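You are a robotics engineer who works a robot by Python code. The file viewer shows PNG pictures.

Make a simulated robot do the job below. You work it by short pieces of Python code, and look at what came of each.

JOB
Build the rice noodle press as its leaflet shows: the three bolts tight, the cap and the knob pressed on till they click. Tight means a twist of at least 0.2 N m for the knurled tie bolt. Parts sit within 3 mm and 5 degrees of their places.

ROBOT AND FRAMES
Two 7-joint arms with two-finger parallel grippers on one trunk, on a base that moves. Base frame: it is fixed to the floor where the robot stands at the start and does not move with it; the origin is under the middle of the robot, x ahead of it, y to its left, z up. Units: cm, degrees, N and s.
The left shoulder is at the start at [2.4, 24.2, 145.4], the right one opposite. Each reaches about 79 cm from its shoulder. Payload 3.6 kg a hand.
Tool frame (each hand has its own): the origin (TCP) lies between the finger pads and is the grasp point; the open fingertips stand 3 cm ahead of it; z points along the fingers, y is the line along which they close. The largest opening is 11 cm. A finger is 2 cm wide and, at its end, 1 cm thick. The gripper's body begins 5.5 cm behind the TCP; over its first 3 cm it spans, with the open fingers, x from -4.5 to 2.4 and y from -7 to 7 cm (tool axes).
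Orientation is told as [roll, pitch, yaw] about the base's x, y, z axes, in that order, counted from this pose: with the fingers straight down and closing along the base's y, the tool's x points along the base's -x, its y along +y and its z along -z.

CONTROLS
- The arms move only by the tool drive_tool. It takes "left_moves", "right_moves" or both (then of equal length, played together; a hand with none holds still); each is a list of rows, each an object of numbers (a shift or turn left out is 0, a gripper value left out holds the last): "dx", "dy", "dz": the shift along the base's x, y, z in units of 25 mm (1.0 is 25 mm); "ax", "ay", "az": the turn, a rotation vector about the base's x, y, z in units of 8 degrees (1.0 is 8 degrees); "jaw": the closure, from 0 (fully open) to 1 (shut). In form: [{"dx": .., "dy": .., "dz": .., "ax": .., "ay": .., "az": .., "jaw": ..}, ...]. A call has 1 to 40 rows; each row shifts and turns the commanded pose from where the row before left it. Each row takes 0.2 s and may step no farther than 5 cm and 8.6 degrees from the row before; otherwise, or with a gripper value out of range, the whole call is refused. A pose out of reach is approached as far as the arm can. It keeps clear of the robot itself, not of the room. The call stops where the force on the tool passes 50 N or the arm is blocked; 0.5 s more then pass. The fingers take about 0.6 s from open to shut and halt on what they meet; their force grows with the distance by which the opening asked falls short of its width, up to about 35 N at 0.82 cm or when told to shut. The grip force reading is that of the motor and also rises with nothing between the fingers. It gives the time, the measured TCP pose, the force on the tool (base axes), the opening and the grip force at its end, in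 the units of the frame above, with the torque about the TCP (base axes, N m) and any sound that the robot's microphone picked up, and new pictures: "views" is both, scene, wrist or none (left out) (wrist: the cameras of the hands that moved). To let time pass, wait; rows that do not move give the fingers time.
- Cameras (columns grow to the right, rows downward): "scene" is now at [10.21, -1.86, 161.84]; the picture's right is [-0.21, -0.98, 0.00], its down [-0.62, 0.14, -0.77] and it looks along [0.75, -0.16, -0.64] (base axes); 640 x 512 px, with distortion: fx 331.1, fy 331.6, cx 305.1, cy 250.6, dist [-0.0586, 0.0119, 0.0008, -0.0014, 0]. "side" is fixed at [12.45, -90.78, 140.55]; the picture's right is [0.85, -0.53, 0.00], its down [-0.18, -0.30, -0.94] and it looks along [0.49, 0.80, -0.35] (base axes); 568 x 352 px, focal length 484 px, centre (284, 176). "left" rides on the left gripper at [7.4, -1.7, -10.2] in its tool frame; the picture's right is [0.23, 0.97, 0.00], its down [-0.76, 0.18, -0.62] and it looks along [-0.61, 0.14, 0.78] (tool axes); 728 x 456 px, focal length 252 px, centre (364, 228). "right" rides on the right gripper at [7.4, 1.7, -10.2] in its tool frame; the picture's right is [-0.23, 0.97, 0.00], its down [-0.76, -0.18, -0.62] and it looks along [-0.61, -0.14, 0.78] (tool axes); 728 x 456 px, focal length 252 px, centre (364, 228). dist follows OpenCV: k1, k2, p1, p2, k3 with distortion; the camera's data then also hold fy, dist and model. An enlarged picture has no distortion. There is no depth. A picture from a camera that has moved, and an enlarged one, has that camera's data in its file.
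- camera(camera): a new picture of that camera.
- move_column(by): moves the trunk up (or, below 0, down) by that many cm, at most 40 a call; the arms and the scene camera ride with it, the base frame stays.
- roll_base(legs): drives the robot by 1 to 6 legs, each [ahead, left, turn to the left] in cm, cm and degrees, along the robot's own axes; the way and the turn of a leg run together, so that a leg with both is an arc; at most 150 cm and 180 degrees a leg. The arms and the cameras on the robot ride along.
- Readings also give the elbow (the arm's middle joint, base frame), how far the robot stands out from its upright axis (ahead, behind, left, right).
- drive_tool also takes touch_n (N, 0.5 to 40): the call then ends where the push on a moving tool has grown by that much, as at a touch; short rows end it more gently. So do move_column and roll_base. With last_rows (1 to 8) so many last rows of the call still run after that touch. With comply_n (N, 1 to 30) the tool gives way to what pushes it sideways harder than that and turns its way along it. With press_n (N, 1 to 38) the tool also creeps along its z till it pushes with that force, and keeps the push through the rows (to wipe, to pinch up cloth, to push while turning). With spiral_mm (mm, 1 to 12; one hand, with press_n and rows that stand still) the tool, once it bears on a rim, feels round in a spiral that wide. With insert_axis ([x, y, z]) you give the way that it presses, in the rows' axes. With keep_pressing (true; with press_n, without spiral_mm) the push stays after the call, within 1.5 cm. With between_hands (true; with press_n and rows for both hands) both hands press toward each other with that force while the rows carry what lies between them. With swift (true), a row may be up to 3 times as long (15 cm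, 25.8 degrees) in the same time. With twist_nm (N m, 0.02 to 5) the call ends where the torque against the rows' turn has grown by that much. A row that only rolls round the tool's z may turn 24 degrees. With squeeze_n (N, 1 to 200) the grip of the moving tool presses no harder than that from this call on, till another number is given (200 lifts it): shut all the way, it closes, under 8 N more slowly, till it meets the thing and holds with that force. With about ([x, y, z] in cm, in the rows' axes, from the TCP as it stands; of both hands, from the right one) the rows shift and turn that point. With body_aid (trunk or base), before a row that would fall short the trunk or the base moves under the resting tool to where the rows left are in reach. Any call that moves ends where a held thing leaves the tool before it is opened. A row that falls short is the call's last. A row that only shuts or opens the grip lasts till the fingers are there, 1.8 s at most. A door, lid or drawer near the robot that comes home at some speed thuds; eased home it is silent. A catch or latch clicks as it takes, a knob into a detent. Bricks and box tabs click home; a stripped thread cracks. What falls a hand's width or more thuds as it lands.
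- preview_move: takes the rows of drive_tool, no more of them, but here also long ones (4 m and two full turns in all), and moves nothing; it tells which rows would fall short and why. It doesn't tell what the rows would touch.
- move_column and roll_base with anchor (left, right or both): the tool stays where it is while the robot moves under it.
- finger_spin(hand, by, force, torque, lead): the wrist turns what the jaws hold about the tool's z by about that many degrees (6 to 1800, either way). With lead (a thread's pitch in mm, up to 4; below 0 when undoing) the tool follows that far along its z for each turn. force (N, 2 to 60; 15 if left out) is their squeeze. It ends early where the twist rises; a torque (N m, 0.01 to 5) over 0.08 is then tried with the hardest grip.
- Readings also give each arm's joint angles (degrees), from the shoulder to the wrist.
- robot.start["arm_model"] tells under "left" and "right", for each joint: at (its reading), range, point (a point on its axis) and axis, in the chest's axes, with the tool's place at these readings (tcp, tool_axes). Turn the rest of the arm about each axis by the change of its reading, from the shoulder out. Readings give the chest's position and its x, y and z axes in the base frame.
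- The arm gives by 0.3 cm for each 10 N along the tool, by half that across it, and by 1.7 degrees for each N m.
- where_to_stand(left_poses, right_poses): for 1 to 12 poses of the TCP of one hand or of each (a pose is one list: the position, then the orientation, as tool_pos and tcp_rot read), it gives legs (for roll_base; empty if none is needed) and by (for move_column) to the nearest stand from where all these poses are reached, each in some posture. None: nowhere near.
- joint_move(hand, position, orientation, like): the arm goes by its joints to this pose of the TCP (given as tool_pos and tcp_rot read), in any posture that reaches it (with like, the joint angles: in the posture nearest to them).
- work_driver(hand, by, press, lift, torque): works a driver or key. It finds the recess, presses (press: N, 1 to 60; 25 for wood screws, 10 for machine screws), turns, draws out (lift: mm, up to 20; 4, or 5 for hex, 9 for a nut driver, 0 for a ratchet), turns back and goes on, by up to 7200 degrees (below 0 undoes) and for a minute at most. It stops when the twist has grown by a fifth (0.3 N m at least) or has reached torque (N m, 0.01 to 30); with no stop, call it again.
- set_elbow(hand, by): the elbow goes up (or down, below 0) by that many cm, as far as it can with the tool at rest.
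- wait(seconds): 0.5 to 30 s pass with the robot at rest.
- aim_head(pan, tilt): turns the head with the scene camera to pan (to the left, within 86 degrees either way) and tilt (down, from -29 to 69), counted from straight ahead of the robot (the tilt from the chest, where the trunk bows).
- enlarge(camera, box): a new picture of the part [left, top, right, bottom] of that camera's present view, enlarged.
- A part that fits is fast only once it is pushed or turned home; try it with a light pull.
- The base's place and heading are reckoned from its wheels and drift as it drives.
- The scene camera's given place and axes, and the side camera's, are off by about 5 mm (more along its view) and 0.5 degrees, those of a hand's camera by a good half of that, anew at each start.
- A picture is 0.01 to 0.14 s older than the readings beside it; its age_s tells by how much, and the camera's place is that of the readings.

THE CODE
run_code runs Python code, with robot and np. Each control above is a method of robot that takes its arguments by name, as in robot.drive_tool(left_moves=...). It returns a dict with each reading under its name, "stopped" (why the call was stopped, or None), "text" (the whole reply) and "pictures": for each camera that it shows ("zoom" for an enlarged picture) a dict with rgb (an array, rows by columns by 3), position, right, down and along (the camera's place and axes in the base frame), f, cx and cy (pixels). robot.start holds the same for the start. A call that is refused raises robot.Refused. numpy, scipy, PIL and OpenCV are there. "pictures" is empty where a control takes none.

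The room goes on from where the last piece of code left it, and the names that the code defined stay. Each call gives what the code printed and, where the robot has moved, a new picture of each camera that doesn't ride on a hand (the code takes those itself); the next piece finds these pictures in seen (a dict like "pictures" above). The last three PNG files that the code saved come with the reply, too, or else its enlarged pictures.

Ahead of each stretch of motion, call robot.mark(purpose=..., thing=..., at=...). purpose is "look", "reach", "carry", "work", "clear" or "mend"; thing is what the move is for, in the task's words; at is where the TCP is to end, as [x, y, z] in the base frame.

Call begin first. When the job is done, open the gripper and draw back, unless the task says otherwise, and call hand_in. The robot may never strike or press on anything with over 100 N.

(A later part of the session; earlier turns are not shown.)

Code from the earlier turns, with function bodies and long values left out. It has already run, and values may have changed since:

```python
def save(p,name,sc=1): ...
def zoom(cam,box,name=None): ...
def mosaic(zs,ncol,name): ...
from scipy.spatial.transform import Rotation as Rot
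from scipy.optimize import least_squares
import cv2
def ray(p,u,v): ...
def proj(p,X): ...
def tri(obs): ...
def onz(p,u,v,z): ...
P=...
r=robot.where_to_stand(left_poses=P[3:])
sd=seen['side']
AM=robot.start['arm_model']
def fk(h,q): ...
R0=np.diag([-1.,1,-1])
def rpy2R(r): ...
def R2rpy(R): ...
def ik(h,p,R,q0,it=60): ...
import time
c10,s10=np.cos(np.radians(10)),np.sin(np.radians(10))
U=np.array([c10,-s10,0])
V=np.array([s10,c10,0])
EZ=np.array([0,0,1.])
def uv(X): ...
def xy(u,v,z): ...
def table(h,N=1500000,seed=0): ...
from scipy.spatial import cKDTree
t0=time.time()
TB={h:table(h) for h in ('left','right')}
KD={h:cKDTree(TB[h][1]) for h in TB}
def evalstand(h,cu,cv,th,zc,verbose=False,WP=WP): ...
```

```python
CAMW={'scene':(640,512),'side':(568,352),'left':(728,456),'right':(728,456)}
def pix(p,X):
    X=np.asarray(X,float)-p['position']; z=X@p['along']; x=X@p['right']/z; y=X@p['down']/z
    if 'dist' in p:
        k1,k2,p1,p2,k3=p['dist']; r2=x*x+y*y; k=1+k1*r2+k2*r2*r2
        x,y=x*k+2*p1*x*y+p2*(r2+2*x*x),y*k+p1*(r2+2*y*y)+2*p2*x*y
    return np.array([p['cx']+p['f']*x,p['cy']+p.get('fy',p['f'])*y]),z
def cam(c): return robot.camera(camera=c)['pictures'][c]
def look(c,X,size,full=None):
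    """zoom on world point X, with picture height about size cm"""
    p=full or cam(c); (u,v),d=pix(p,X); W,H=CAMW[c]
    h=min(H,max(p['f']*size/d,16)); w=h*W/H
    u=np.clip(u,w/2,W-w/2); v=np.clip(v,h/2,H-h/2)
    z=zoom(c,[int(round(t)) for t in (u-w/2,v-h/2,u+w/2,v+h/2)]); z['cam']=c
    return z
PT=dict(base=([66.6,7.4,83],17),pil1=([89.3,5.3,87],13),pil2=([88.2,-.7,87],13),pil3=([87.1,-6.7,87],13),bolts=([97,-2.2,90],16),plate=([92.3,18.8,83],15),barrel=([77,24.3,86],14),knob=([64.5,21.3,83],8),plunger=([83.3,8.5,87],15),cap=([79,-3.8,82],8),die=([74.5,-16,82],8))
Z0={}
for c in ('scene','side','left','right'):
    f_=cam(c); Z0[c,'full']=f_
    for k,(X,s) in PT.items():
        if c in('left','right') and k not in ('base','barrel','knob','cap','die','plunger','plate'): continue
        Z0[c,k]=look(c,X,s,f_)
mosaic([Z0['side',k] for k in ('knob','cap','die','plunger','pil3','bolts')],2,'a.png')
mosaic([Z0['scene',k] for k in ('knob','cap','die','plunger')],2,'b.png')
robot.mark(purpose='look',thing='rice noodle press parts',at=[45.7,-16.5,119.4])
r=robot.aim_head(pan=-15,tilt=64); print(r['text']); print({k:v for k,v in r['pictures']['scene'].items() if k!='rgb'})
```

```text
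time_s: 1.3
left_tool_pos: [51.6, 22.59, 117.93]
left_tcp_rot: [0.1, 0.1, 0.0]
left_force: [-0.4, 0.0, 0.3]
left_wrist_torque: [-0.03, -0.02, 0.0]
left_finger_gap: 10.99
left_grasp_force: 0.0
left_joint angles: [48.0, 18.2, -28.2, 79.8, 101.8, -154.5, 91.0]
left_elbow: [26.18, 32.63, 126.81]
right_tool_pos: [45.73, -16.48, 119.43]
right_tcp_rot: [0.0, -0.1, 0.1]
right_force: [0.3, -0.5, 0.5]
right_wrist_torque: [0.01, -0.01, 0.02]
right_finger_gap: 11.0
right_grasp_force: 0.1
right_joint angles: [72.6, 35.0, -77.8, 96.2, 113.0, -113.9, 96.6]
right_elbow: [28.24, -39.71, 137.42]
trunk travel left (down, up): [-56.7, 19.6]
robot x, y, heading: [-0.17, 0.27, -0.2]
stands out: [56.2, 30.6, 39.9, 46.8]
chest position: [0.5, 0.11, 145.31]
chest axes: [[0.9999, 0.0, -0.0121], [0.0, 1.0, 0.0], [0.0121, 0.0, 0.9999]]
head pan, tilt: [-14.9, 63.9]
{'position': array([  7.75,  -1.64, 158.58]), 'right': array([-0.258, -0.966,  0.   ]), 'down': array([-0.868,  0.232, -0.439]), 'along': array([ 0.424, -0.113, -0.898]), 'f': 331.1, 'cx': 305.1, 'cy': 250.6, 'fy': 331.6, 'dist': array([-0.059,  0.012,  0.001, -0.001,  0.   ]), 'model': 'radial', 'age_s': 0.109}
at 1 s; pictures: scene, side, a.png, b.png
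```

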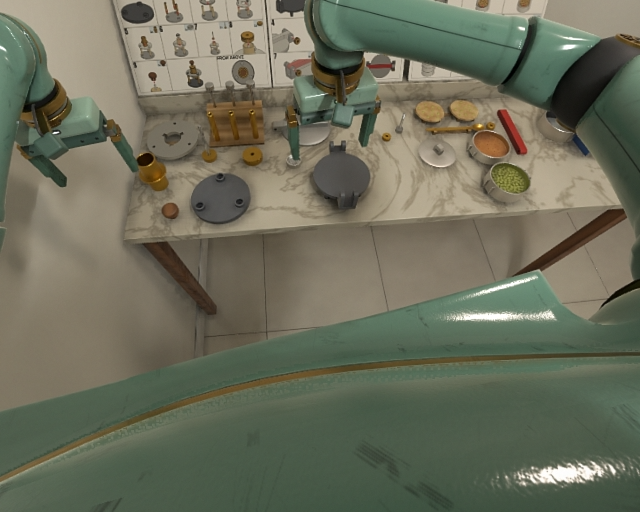

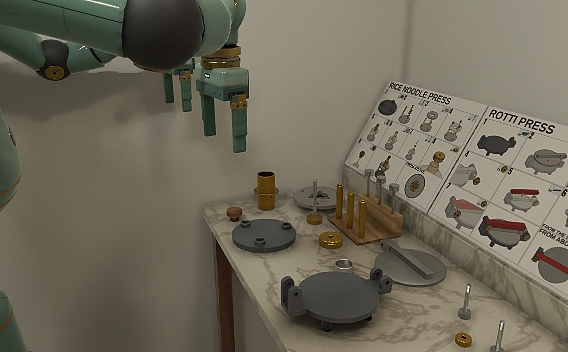

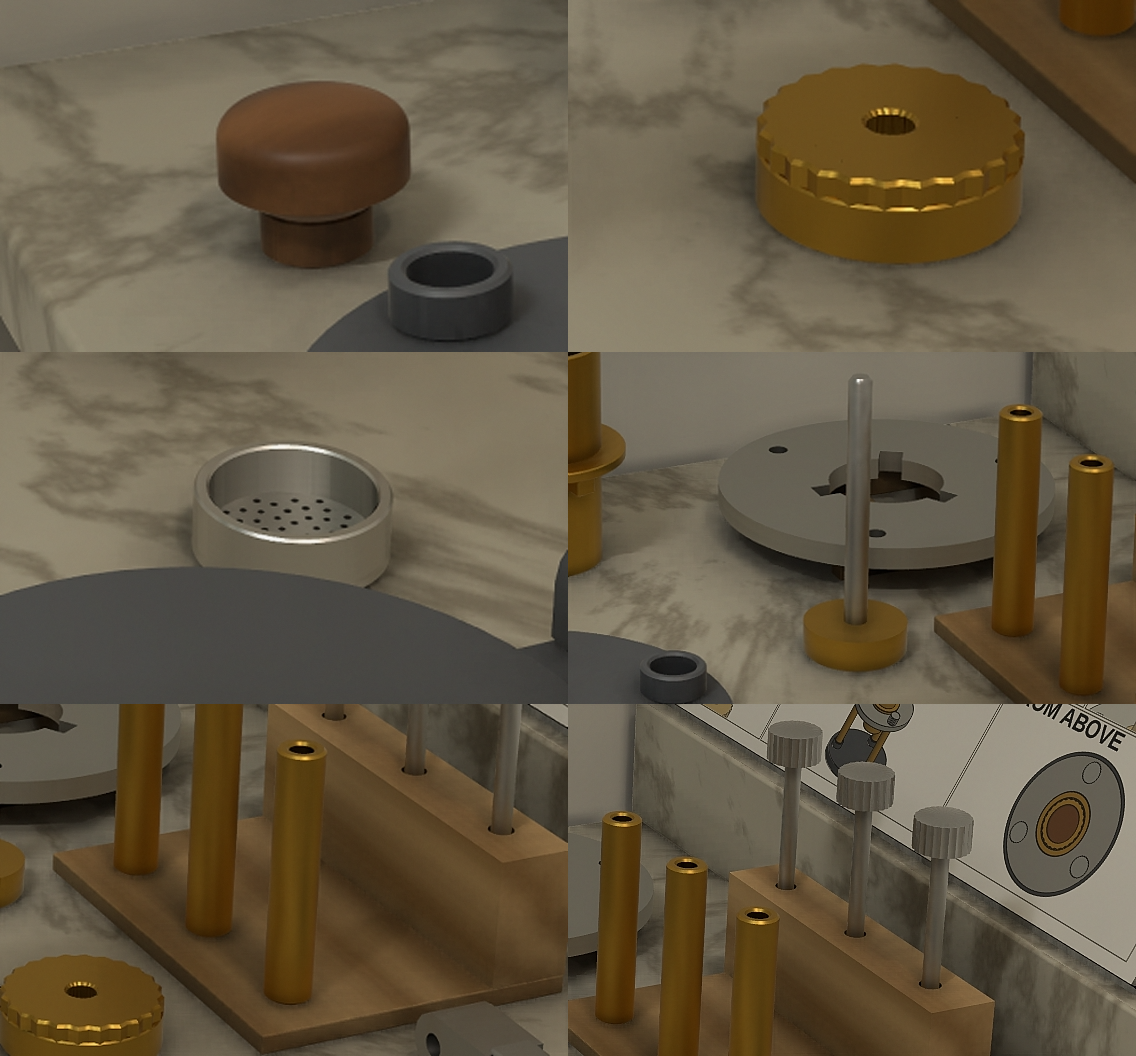

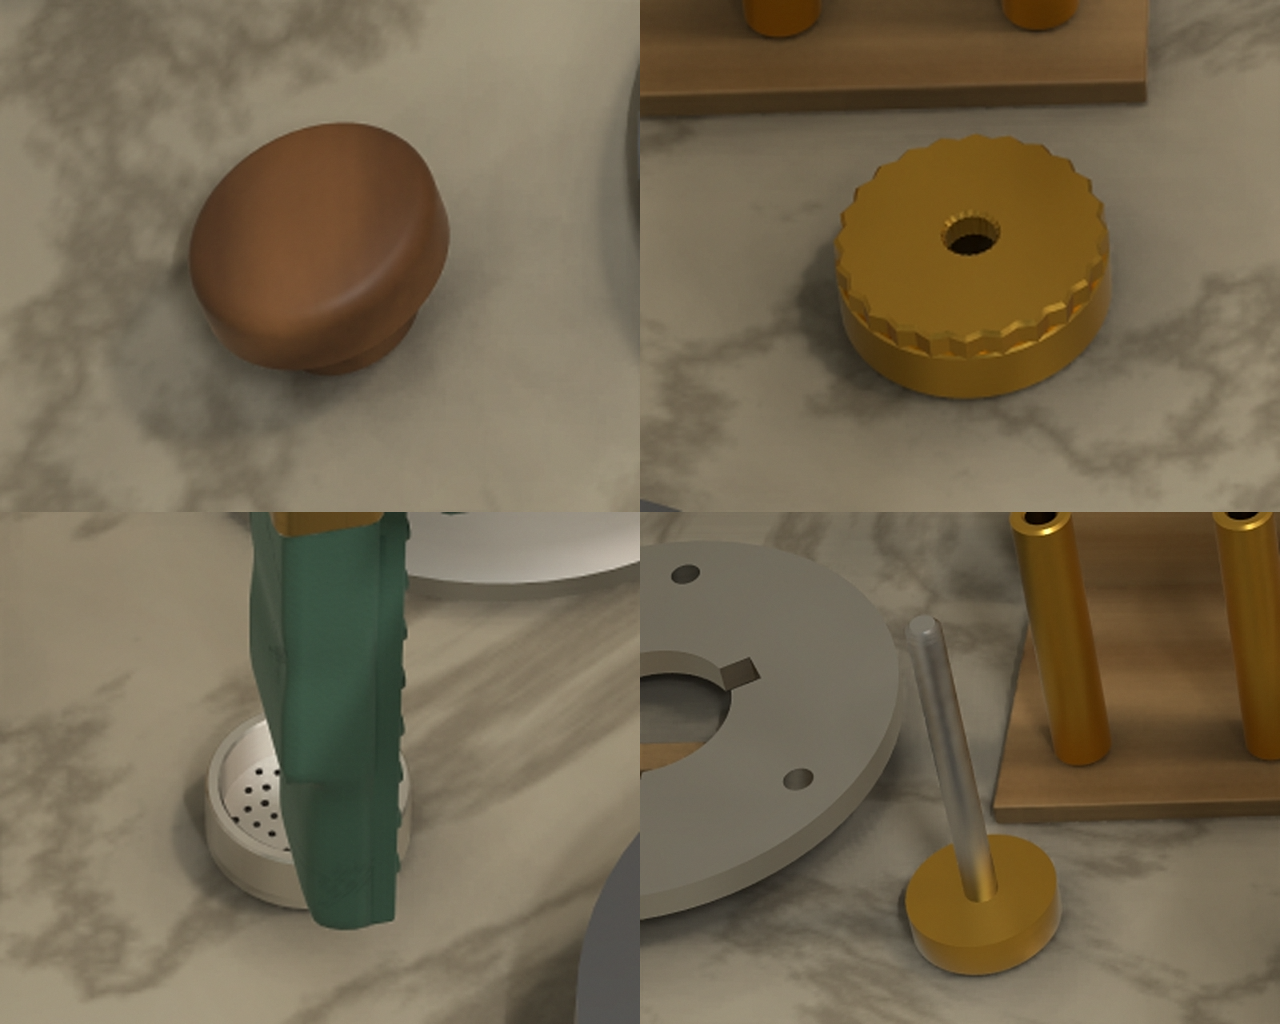

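```python
S={'last':r}
def upd(r):
    if 'right_tool_pos' in r: S['last']=r
    return r
def pose(h='right'):
    r=S['last']; return np.array(r[h+'_tool_pos'],float),rpy2R(r[h+'_tcp_rot'])
def brief(r,h='right'):
    print('stopped:',r['stopped'],'| t',r.get('time_s'))
    for k in ('tool_pos','tcp_rot','force','wrist_torque','finger_gap','grasp_force','joint angles','elbow'): print(' ',k,np.round(r[h+'_'+k],2),end=';')
    print()
    for l in r['text'].split('\n'):
        if not l.startswith(('left_','right_','time_s','trunk travel','robot x','stands out','chest','head pan')): print('  >>',l)
def smooth(pts,rad):
    pts=[np.array(p,float) for p in pts]; out=[pts[0]]
    for i in range(1,len(pts)-1):
        a,b,c=pts[i-1:i+2]; la,lc=np.linalg.norm(a-b),np.linalg.norm(c-b)
        rr=rad[i-1] if np.ndim(rad) else rad
        p0=b+(a-b)/max(la,1e-9)*min(rr,la*(.5 if i>1 else 1)); p1=b+(c-b)/max(lc,1e-9)*min(rr,lc*(.5 if i<len(pts)-2 else 1))
        for t in np.linspace(0,1,15): out.append((1-t)**2*p0+2*t*(1-t)*b+t*t*p1)
    out.append(pts[-1]); return np.array(out)
def jaw(g): return float(np.clip(1-g/11.,0,1))
def rows(way,rpy=None,h='right',step=3.,rad=3.,n=None,gap=None,gap_at=0.,turn=(0,1),start=None,R1=None):
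    p0,Ra=start or pose(h)
    C=smooth([p0]+list(way),rad); s=np.r_[0,np.cumsum(np.linalg.norm(np.diff(C,axis=0),axis=1))]
    if rpy is not None: R1=rpy2R(rpy)
    rv=np.zeros(3) if R1 is None else np.degrees(Rot.from_matrix(R1@Ra.T).as_rotvec())
    for N in ([n] if n else range(2,41)):
        v=np.minimum(1,np.minimum(np.arange(N)+.7,N-np.arange(N)-.3)/2.5); f=np.r_[0,np.cumsum(v)]/v.sum()
        P=np.stack([np.interp(f*s[-1],s,C[:,k]) for k in range(3)],1); g=np.clip((f-turn[0])/(turn[1]-turn[0]),0,1)
        if np.diff(f).max()*s[-1]<=step and np.diff(g).max()*np.linalg.norm(rv)<=8: break
    out=[]
    for i in range(N):
        d=(P[i+1]-P[i])/2.5; a=rv*(g[i+1]-g[i])/8
        row=dict(dx=float(d[0]),dy=float(d[1]),dz=float(d[2]),ax=float(a[0]),ay=float(a[1]),az=float(a[2]))
        if gap is not None and f[i]>=gap_at: row['jaw']=jaw(gap)
        out.append(row)
    return out
def drive(rw,**k):
    r=upd(robot.drive_tool(right_moves=rw,**k)); brief(r); return r
LW=rows([[50,19,99],[40,20,85],[28,23,78],[12,26,74]],h='left',n=22,rad=8)
RW=rows([[45.7,-20,131.5]],rpy=[0,0,37],n=22,gap=4.0)
print(robot.preview_move(left_moves=LW,right_moves=RW)['text'])
evalstand('right',36.5,4.5,33,121,True)
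```

```text
every row is in reach
b1 [ 58.1 -18.8  -6. ] 19.5 [ 76.  20. -74.  54.] [ 81.   -5.  114.6]
b3 [ 51.5 -29.   -6. ] 31.7 [ 76.  42. -80.  76.] [ 82.6 -17.  115.6]
b1u [ 58.1 -18.8   3. ] 20.4 [ 108.   17. -122.   55.] [ 80.3  -4.  128.8]
plate [ 53.7  -3.6 -17. ] 10.9 [  85.   -2. -123.   46.] [ 75.8   5.2 116.7]
barrel [ 46.7   8.4 -11. ] 15.4 [ 81.  -8. -98.  58.] [ 73.3   7.9 116. ]
knob [ 34.   10.5 -17. ] 16.7 [ 60.  -6. -90.  79.] [ 70.9   5.1 105.6]
die [ 28. -28. -17.] 17.6 [ 52.  68. -84. 126.] [ 76.7 -31.3 112.3]
nR [25.  -6.1  7. ] 12.6 [ 146.   14. -127.  131.] [ 70.3  -8.6 145.6]
nRlo [25.  -6.1 -9. ] 15.7 [  88.   22. -107.  128.] [ 81.9  -5.8 119.3]
nL [30.7  3.2  7. ] 31.2 [104.  10. -89. 108.] [ 78.4   0.2 128.7]
ctr [30.6 -3.1  9. ] 29.0 [113.  19. -96. 115.] [ 79.3  -5.1 132.8]
at 1 s; pictures: scene, side
```

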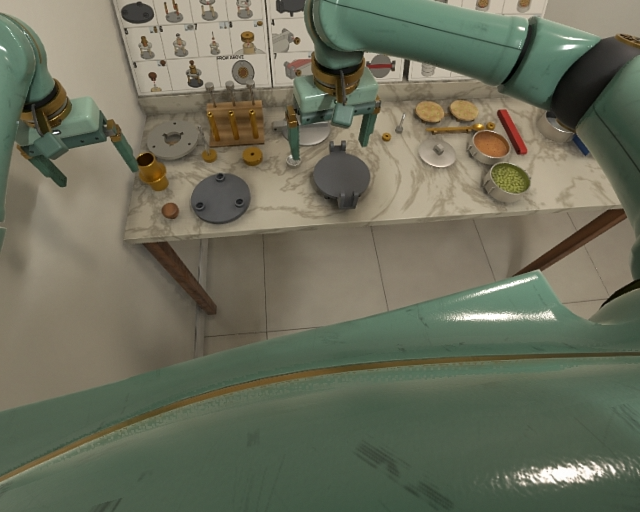

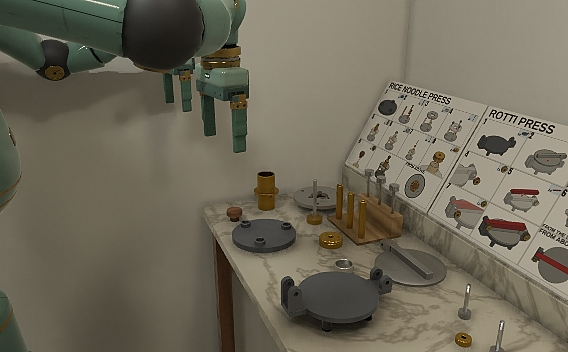

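```python
LW=rows([[50,18,99],[40,19,85],[28,21,77.5],[12,23.5,72]],h='left',n=22,rad=8)
robot.mark(purpose='reach',thing='pillars (left arm kept clear of the wall)',at=[45.7,-20,131.5])
r=upd(robot.drive_tool(left_moves=LW[:10],right_moves=RW[:10])); brief(r,'left'); print(r['stands out'])
if r['stopped'] is None and uv(r['left_elbow'])[1]<35.5:
    r=upd(robot.drive_tool(left_moves=LW[10:],right_moves=RW[10:])); print(r['text'])
mosaic([cam('left'),cam('right')],1,'h.png')
```

```text
stopped: None | t 3.6
  tool_pos [43.3  18.69 89.72];  tcp_rot [0.1 0.1 0. ];  force [ 0.1 -0.2  0.3];  wrist_torque [ 0.   -0.02 -0.02];  finger_gap 10.99;  grasp_force 0.1;  joint angles [ 27.6  13.1 -40.2  58.7  53.7 -88.8  51.9];  elbow [ 18.26  29.24 119.22];
  >> left joints allow a turn about the tool's z of: [230.0, -140.0]
  >> right joints allow a turn about the tool's z of: [120.0, -280.0]
[51.2, 30.6, 37.0, 48.2]
time_s: 6.7
left_tool_pos: [11.86, 23.65, 72.12]
left_tcp_rot: [0.1, 0.1, 0.0]
left_force: [0.0, -0.4, -0.2]
left_wrist_torque: [0.01, -0.01, -0.03]
left_finger_gap: 10.99
left_grasp_force: 0.1
left_joint angles: [-7.7, 21.8, -49.1, 59.6, 23.7, -44.4, 54.1]
left_elbow: [-0.03, 33.68, 115.66]
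right_tool_pos: [45.71, -20.05, 131.52]
right_tcp_rot: [0.1, -0.3, 36.9]
right_force: [0.4, 0.2, 0.0]
right_wrist_torque: [0.0, 0.01, -0.01]
right_finger_gap: 4.0
right_grasp_force: 0.0
right_joint angles: [85.8, 40.1, -73.9, 98.1, 134.9, -129.6, 67.2]
right_elbow: [28.0, -42.09, 143.94]
left joints allow a turn about the tool's z of: [310.0, -130.0]
right joints allow a turn about the tool's z of: [150.0, -260.0]
trunk travel left (down, up): [-56.7, 19.6]
robot x, y, heading: [-0.17, 0.27, -0.2]
stands out: [51.2, 30.6, 41.5, 49.4]
chest position: [0.48, 0.1, 145.29]
chest axes: [[0.9999, 0.0, -0.012], [0.0, 1.0, 0.0001], [0.012, -0.0001, 0.9999]]
head pan, tilt: [-14.9, 63.9]
at 7 s; pictures: scene, side, h.png
```

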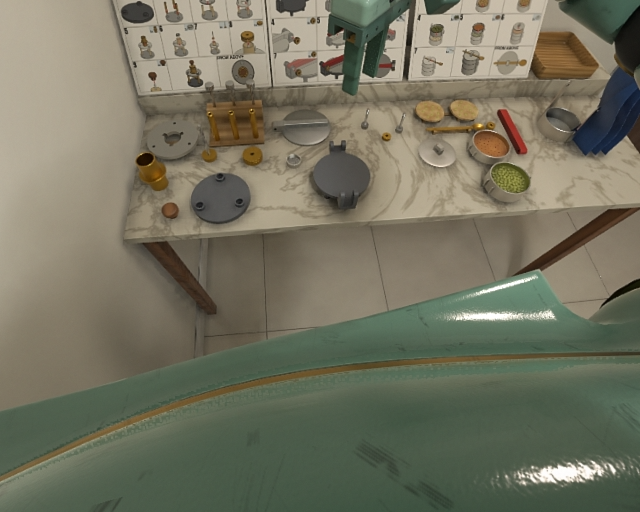

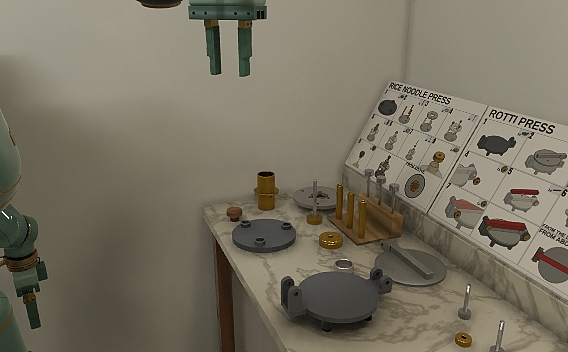

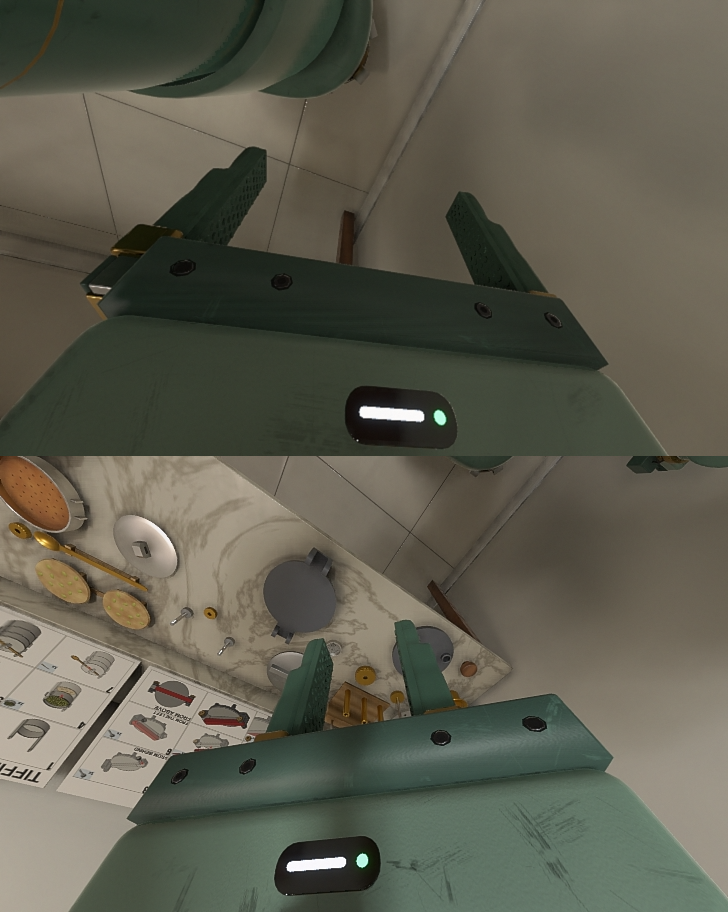

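```python
pl=cam('left'); pr=cam('right')
for u_,v_ in [(160,96),(200,95),(300,97),(345,83),(370,45),(372,10)]: print((u_,v_),[onz(pl,u_,v_,z).round(1) for z in (10,25,45)])
print([onz(pr,490,14,z).round(1) for z in (10,25,45)])
Z1={}
for c in ('scene','right'):
    f_=cam(c); Z1[c,'full']=f_
    for k,(X,s) in PT.items(): Z1[c,k]=look(c,X,s,f_)
for c in ('scene','side','right'): Z1[c,'grip']=look(c,pose()[0]+[0,0,2],14)
Z1['state']=S['last']
robot.mark(purpose='reach',thing='pillar',at=[86.5,-2.5,107.5])
r=upd(robot.move_column(by=-23.5)); print(r['text'])
mosaic([cam('left'),cam('right')],1,'h.png')
```

```text
(160, 96) [array([ 30. , -26.7,  10. ]), array([ 24.7, -16.6,  25. ]), array([17.6, -3.2, 45. ])]
(200, 95) [array([ 27.4, -16.5,  10. ]), array([22.6, -8.6, 25. ]), array([16.3,  2. , 45. ])]
(300, 97) [array([21.9,  8.8, 10. ]), array([18.3, 11.5, 25. ]), array([13.5, 15.1, 45. ])]
(345, 83) [array([16.1, 19.6, 10. ]), array([13.7, 20.1, 25. ]), array([10.4, 20.7, 45. ])]
(370, 45) [array([ 7.1, 23.8, 10. ]), array([ 6.6, 23.4, 25. ]), array([ 5.8, 22.9, 45. ])]
(372, 10) [array([ 1.1, 22.8, 10. ]), array([ 1.7, 22.6, 25. ]), array([ 2.7, 22.3, 45. ])]
[array([15. , 21.4, 10. ]), array([17.7, 16.4, 25. ]), array([21.4,  9.6, 45. ])]
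time_s: 10.2
left_tool_pos: [11.74, 23.54, 48.58]
left_tcp_rot: [0.1, 0.0, 0.0]
left_force: [-0.4, -1.0, 0.5]
left_wrist_torque: [-0.01, 0.0, 0.03]
left_finger_gap: 10.99
left_grasp_force: 0.0
left_joint angles: [-13.7, 14.0, -27.2, 62.7, 15.4, -44.4, 38.9]
left_elbow: [-2.09, 30.41, 92.12]
right_tool_pos: [45.65, -20.13, 108.07]
right_tcp_rot: [0.1, -0.3, 36.9]
right_force: [0.2, 0.4, 0.6]
right_wrist_torque: [-0.02, -0.01, 0.0]
right_finger_gap: 4.0
right_grasp_force: 0.0
right_joint angles: [107.4, 45.5, -93.3, 108.4, 134.5, -111.5, 62.2]
right_elbow: [30.0, -44.53, 125.69]
trunk travel left (down, up): [-33.2, 43.1]
robot x, y, heading: [-0.17, 0.27, -0.2]
stands out: [51.1, 30.6, 37.5, 50.9]
chest position: [4.31, 0.02, 121.85]
chest axes: [[0.9928, 0.0, -0.1201], [0.0, 1.0, 0.0001], [0.1201, -0.0001, 0.9928]]
head pan, tilt: [-14.9, 63.9]
at 10 s; pictures: scene, side, h.png
```

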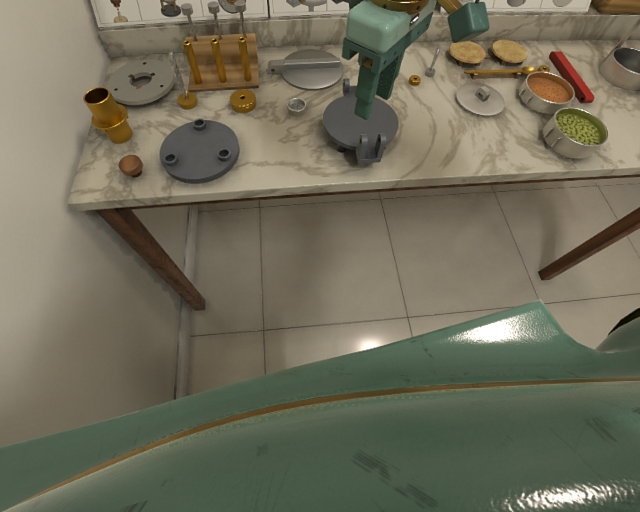

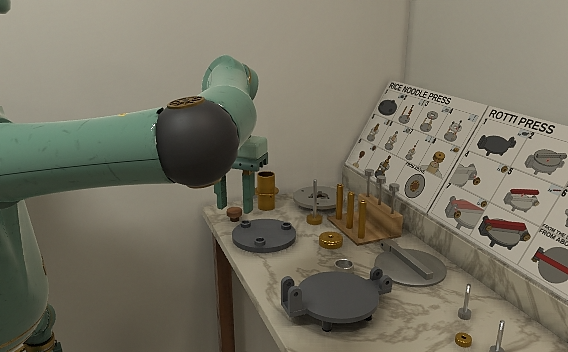

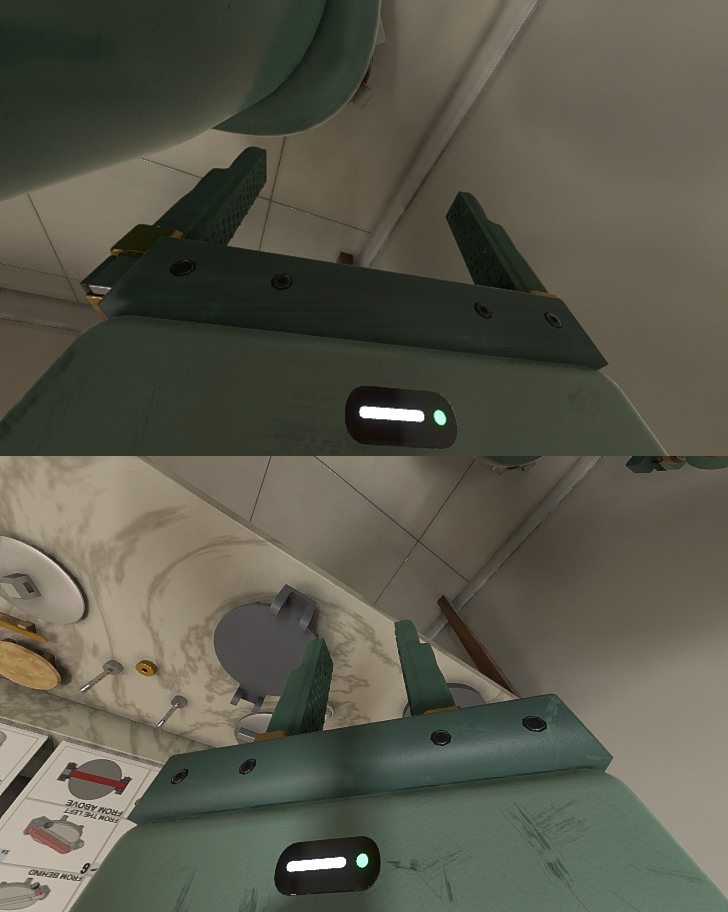

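```python
Z2={}
for c in ('scene',):
    f_=cam(c); Z2[c,'full']=f_
    for k,(X,s) in PT.items(): Z2[c,k]=look(c,X,s*1.15,f_)
for c in ('scene','side','right'): Z2[c,'grip']=look(c,pose()[0]+[0,0,2],14)
Z2['state']=S['last']
robot.mark(purpose='reach',thing='pillar',at=[83,-4,108])
r=upd(robot.roll_base(legs=[[32.3,-10.1,23.2]])); print(r['text'])
save(cam('right'),'h.png',1.5)
```

```text
time_s: 13.8
left_tool_pos: [35.4, 22.94, 48.57]
left_tcp_rot: [0.0, 0.1, 24.0]
left_force: [0.9, 0.0, 0.1]
left_wrist_torque: [0.01, 0.0, 0.0]
left_finger_gap: 10.99
left_grasp_force: 0.1
left_joint angles: [-13.6, 14.0, -27.3, 62.6, 15.3, -44.4, 38.9]
left_elbow: [19.87, 23.76, 91.84]
right_tool_pos: [84.17, -3.15, 107.97]
right_tcp_rot: [0.1, -0.2, 60.8]
right_force: [-0.9, 0.3, 0.4]
right_wrist_torque: [-0.04, 0.01, -0.01]
right_finger_gap: 4.0
right_grasp_force: 0.1
right_joint angles: [107.3, 45.5, -93.4, 108.3, 134.5, -111.5, 62.2]
right_elbow: [79.48, -31.78, 125.71]
trunk travel left (down, up): [-33.2, 43.1]
robot x, y, heading: [34.34, -3.5, 24.0]
stands out: [51.2, 32.8, 37.4, 50.9]
chest position: [38.24, -1.55, 121.86]
chest axes: [[0.9071, 0.4031, -0.121], [-0.406, 0.9139, 0.0007], [0.1108, 0.0485, 0.9927]]
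head pan, tilt: [-14.9, 63.9]
at 14 s; pictures: scene, side, h.png
```

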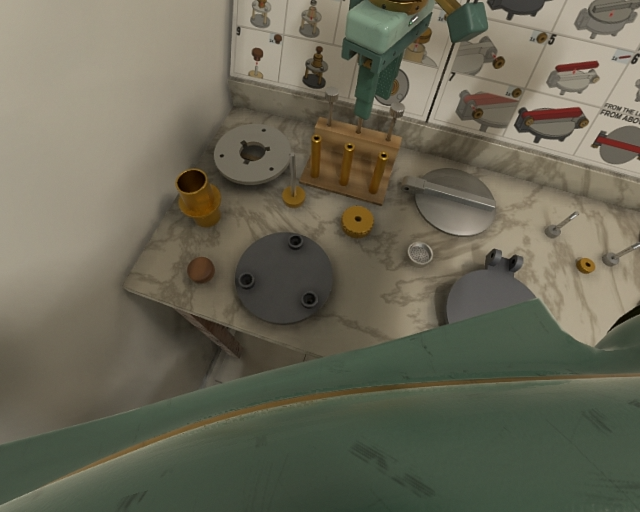

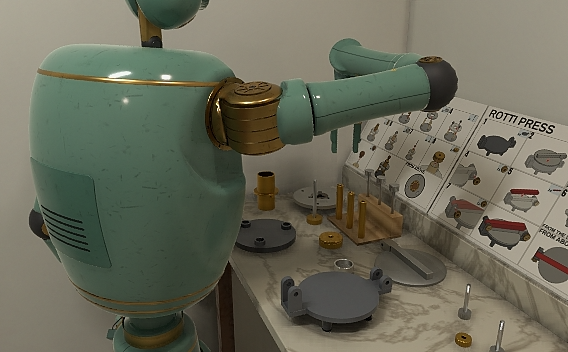

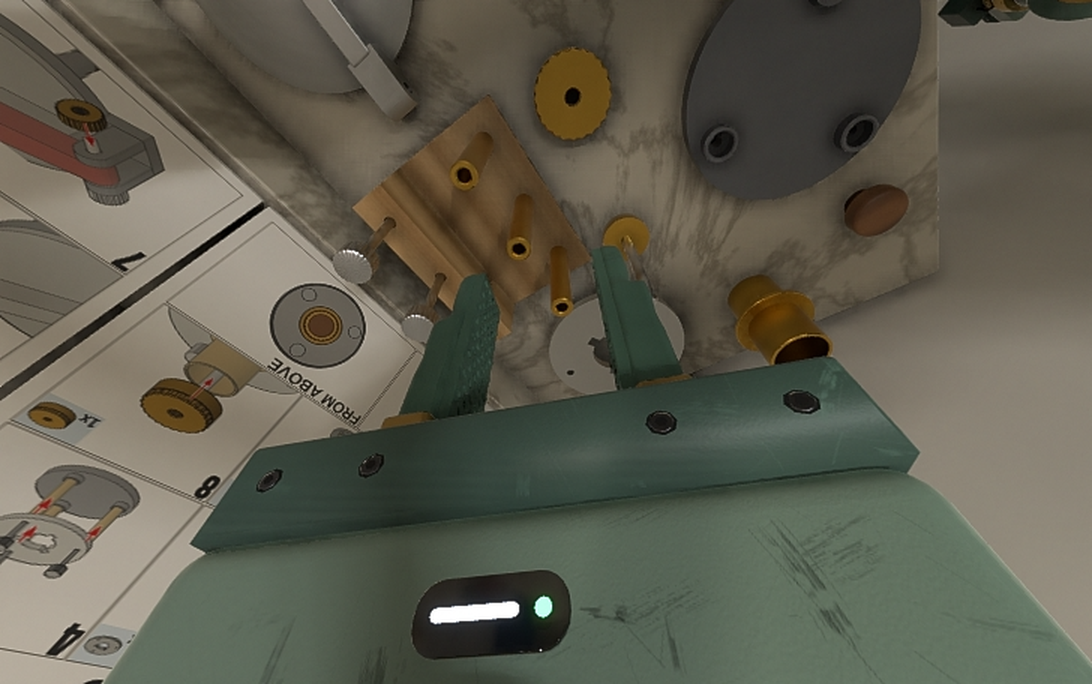

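```python
Z3={}
for c in ('scene','right'):
    f_=cam(c); Z3[c,'full']=f_
    for k,(X,s) in PT.items(): Z3[c,k]=look(c,X,s*1.25,f_)
for c in ('scene','side','right'): Z3[c,'grip']=look(c,pose()[0]+[0,0,0],12)
Z3['state']=S['last']
def rect(p,X,half,n=200):
    g=np.linspace(half,-half,n); gx,gy=np.meshgrid(g,g,indexing='ij')
    W=np.stack([X[0]+gx,X[1]+gy,np.full_like(gx,X[2])],-1); q=proj(p,W).astype(np.float32)
    return cv2.remap(p['rgb'],q[...,0]-.5,q[...,1]-.5,cv2.INTER_CUBIC)
FE=dict(sF=([72.5,6.3,84.1],'base'),sL=([64,13,84.1],'base'),sR=([62.4,2.3,84.1],'base'),p1=([88.9,5,92.2],'pil1'),p2=([87.9,-1,92.2],'pil2'),p3=([86.8,-7,92.2],'pil3'))
ims=[]
for ZZ,c in ((Z3,'scene'),(Z3,'right'),(Z2,'scene'),(Z1,'scene'),(Z0,'side')):
    for k,(X,g) in FE.items(): ims.append(rect(ZZ[c,g],X,3))
mosaic(ims,6,'a.png')
mosaic([Z3['right','grip'],Z3['scene','grip'],Z2['scene','grip'],Z1['side','grip']],2,'b.png')
mosaic([Z3['scene','plate'],Z3['right','plate'],Z3['scene','barrel'],Z3['scene','base']],2,'c.png')
```

```text
at 14 s; pictures: a.png, b.png, c.png
```

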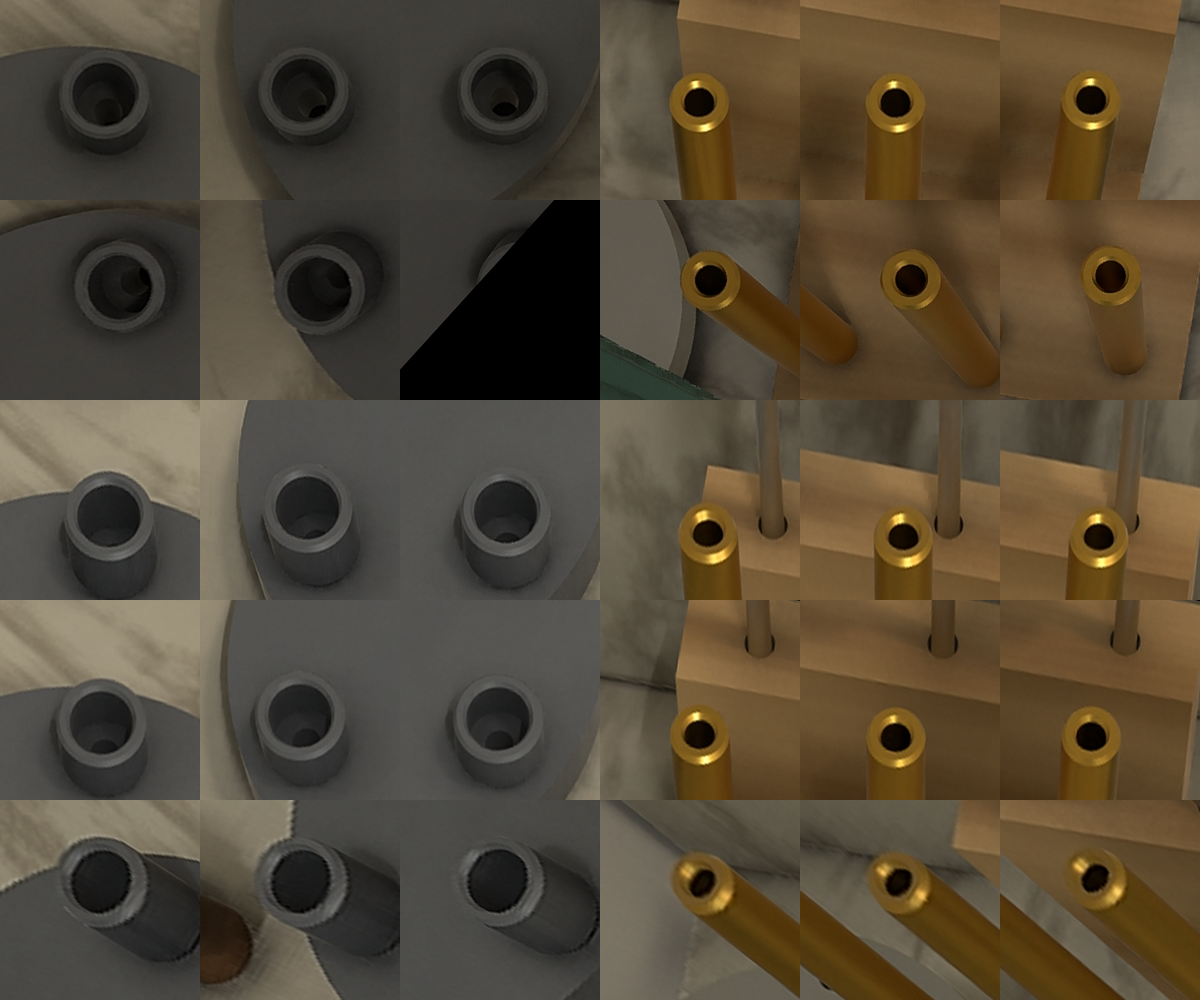

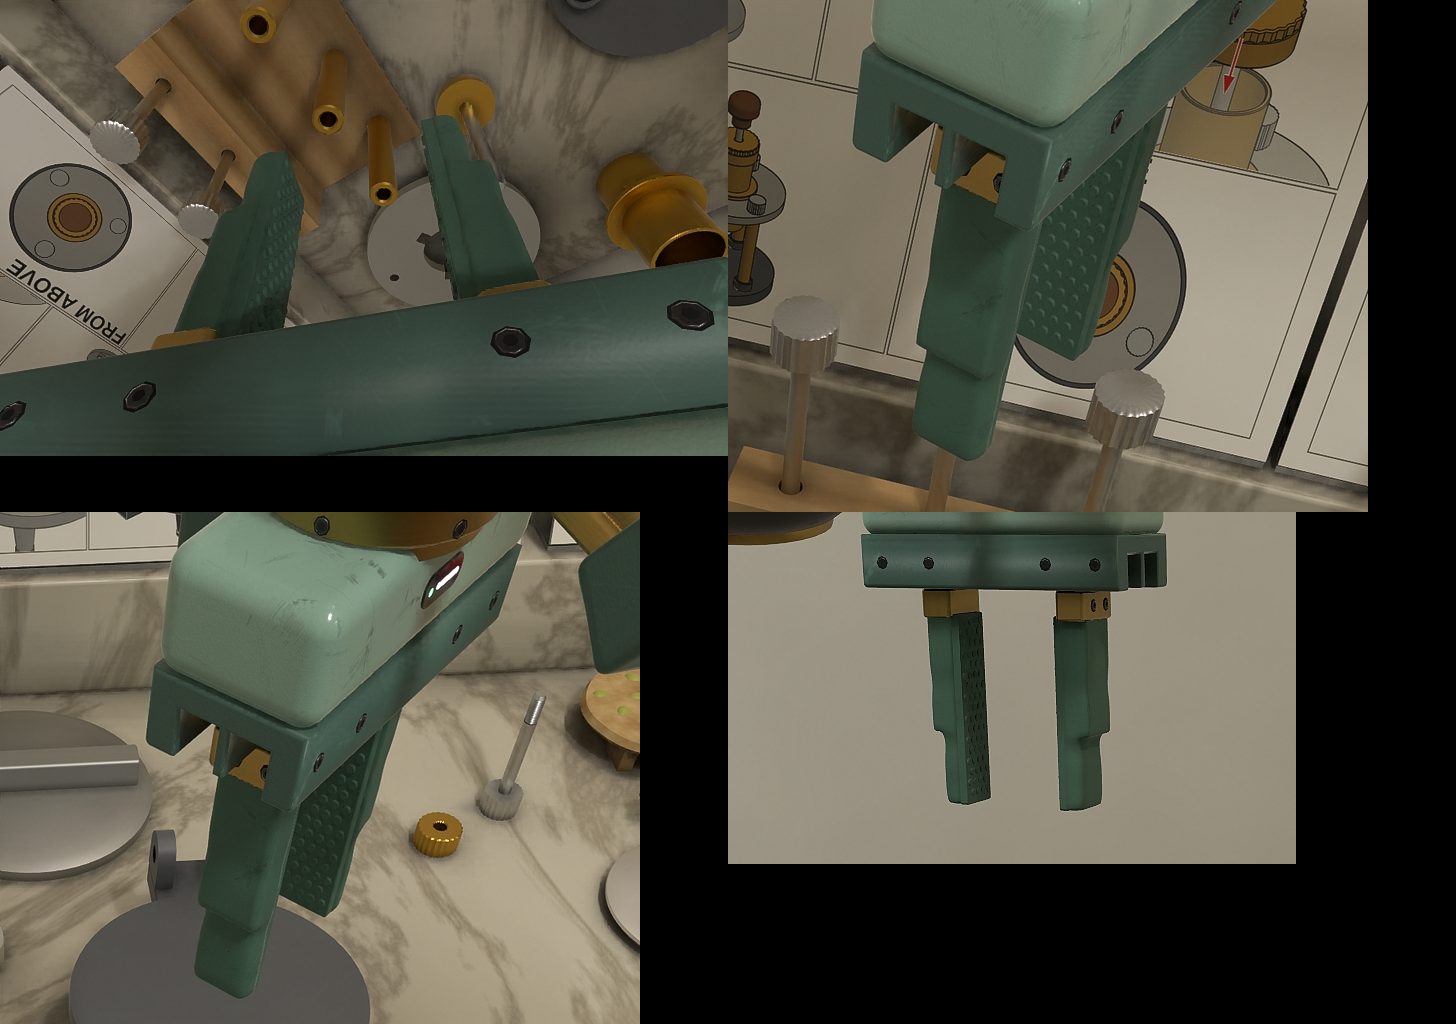

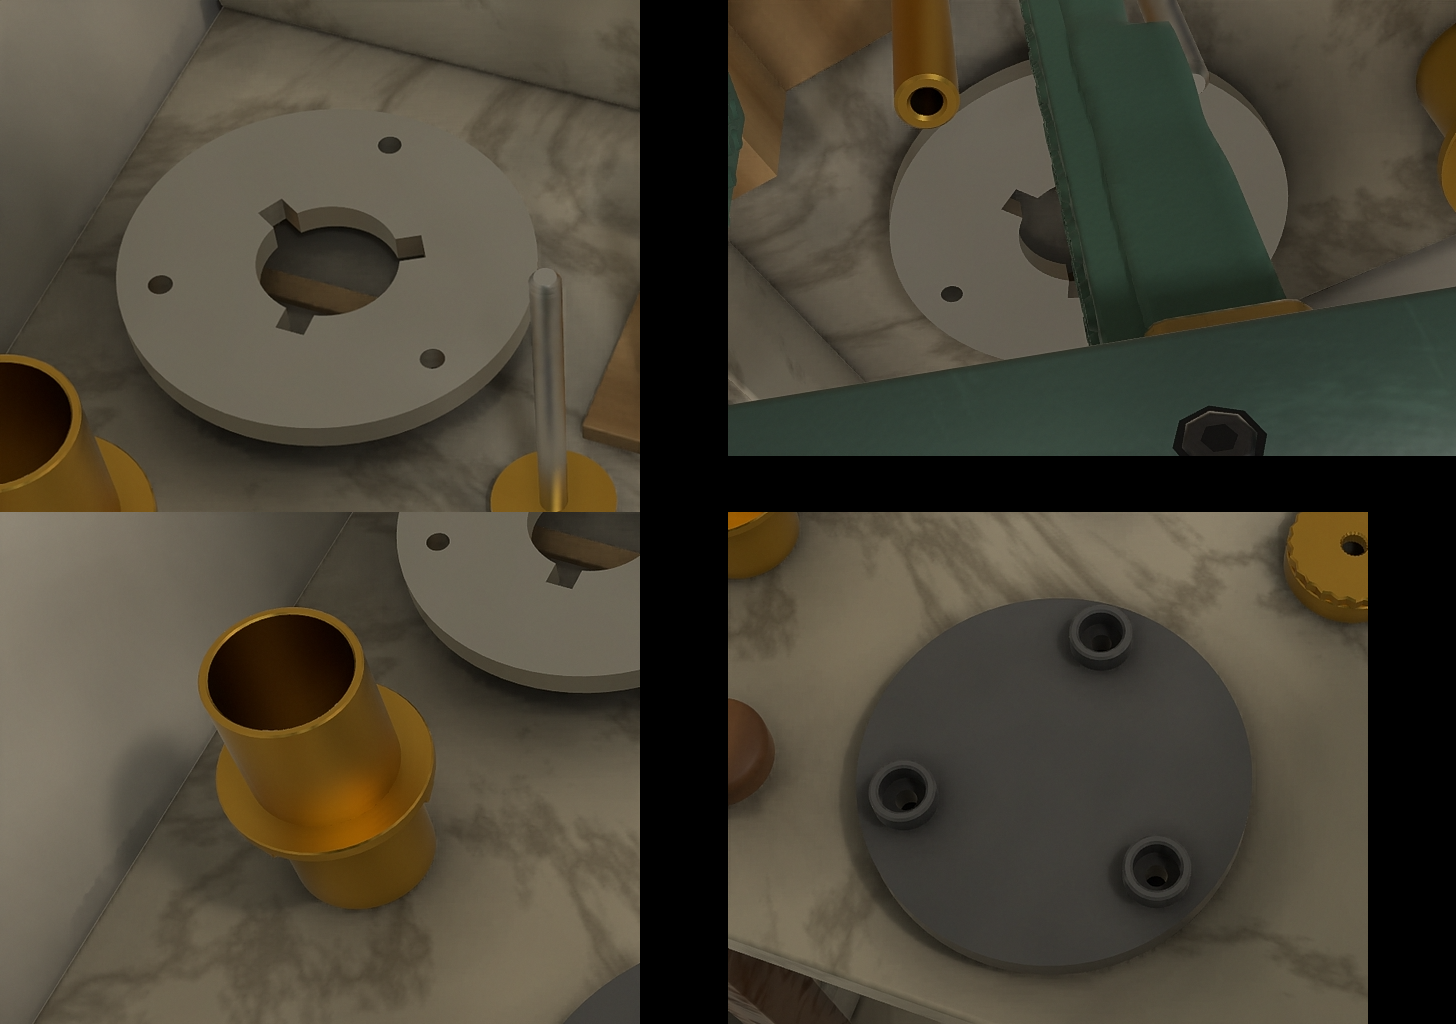

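```python
from scipy.ndimage import map_coordinates,gaussian_filter
def gray(p):
    if '_g' not in p: p['_g']=gaussian_filter(np.sqrt(p['rgb'].astype(float).mean(2)+2),.6)
    return p['_g']
def samp(p,W,G=None):
    q=proj(p,W); return map_coordinates(gray(p) if G is None else G,[q[...,1]-.5,q[...,0]-.5],order=1,cval=np.nan)
def circ(p,X,r,search=1.2,sign=1,band=.1,arc=None,G=None,fixr=False,cap=1.2):
    X=np.array(X,float); th=np.radians(np.arange(0,360,5) if arc is None else np.concatenate([np.arange(a,b,3) for a,b in arc])); D=np.stack([np.cos(th),np.sin(th),0*th],1)
    sg=(lambda x:abs(x)) if sign==0 else (lambda x:sign*x)
    if search>0:
        g=np.arange(-search,search+1e-6,.04); C=X+np.stack(np.meshgrid(g,g,[0]),-1).reshape(-1,3)
        sc=np.nan_to_num(np.clip(sg(samp(p,C[:,None]+D[::2]*(r+.06),G)-samp(p,C[:,None]+D[::2]*(r-.06),G)),-cap,cap)).sum(1); X=C[sc.argmax()]
    for it in range(3):
        rs=r+np.arange(-band,band+1e-6,.005); I=lambda o: samp(p,X+D[:,None]*(rs+o)[None,:,None],G)
        e=np.nan_to_num(sg(I(.02)-I(-.02))); e=gaussian_filter(e,(0,2)); j=e.argmax(1); ok=(e.max(1)>.03)&(j>0)&(j<len(rs)-1)
        if ok.sum()<8: return X,r,9.
        Q=(X+D*rs[j][:,None])[ok]
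        s=least_squares(lambda a:np.hypot(Q[:,0]-a[0],Q[:,1]-a[1])-(r if fixr else a[2]),[X[0],X[1],r],loss='cauchy',f_scale=.012)
        X=np.r_[s.x[:2],X[2]]; r=r if fixr else s.x[2]
    return X,r,float(np.median(abs(s.fun)))
def patch(p,X,r,n=160,txt='',k=1.8,gain=1.5):
    im=np.clip(rect(p,X,r*k,n)*float(gain),0,255).astype(np.uint8)
    for a in np.radians(np.arange(0,360,15)): cv2.circle(im,(int(round((n-1)/2*(1+np.cos(a)/k))),int(round((n-1)/2*(1+np.sin(a)/k)))),0 if n<250 else 1,(255,0,0),-1)
    cv2.putText(im,txt,(2,11),0,.38,(0,255,0),1); return im
FE=dict(sF=([72.4,6.2,84.1],'base',.94),sL=([64,12.9,84.1],'base',.94),sR=([62.3,2.2,84.1],'base',.94),p1=([88.7,5,92.1],'pil1',.44),p2=([87.7,-1,92.1],'pil2',.44),p3=([86.6,-7,92.1],'pil3',.44),
 hL=([89.6,24.4,83.6],'plate',.45),hR=([87.7,13.6,83.6],'plate',.45),hF=([98,17.4,83.6],'plate',.45),bar=([76.5,24,91.8],'barrel',2.17))
OBS=[] # (name, camera, before drive, picture, pixel)
ims=[]
VW=[(Z3,'scene',0,None),(Z3,'right',0,'sF sL p1 p2 p3 hF'),(Z2,'scene',1,None),(Z1,'scene',1,None),(Z0,'scene',1,None),(Z0,'side',1,'sF sL sR p1 p2 p3 hL hR bar'),(Z0,'right',1,'sL bar'),(Z1,'right',1,'sL p1 p2 p3')]
for i,(ZZ,c,pre,ks) in enumerate(VW):
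    for k,(X,g,r_) in FE.items():
        if ks and k not in ks.split(): ims.append(np.zeros((130,130,3),np.uint8)); continue
        p=ZZ[c,g]; C,rr,e=circ(p,X,r_,search=1.4); OBS.append((k,c,pre,p,proj(p,C),i)); ims.append(patch(p,C,rr,130,f'{i}{k} {rr:.2f} {e:.3f}'))
mosaic(ims,10,'a.png')
Z3['right','scrL']=zoom('right',[160,280,270,349]); Z3['right','scrR']=zoom('right',[420,235,560,323])
tp,tR=pose(); Z3['scene','scr']=look('scene',tp+tR@[2.3,0,-6.7],10)
mosaic([Z3['right','scrL'],Z3['right','scrR'],Z3['scene','scr']],2,'b.png')
```

```text
at 14 s; pictures: a.png, b.png
```

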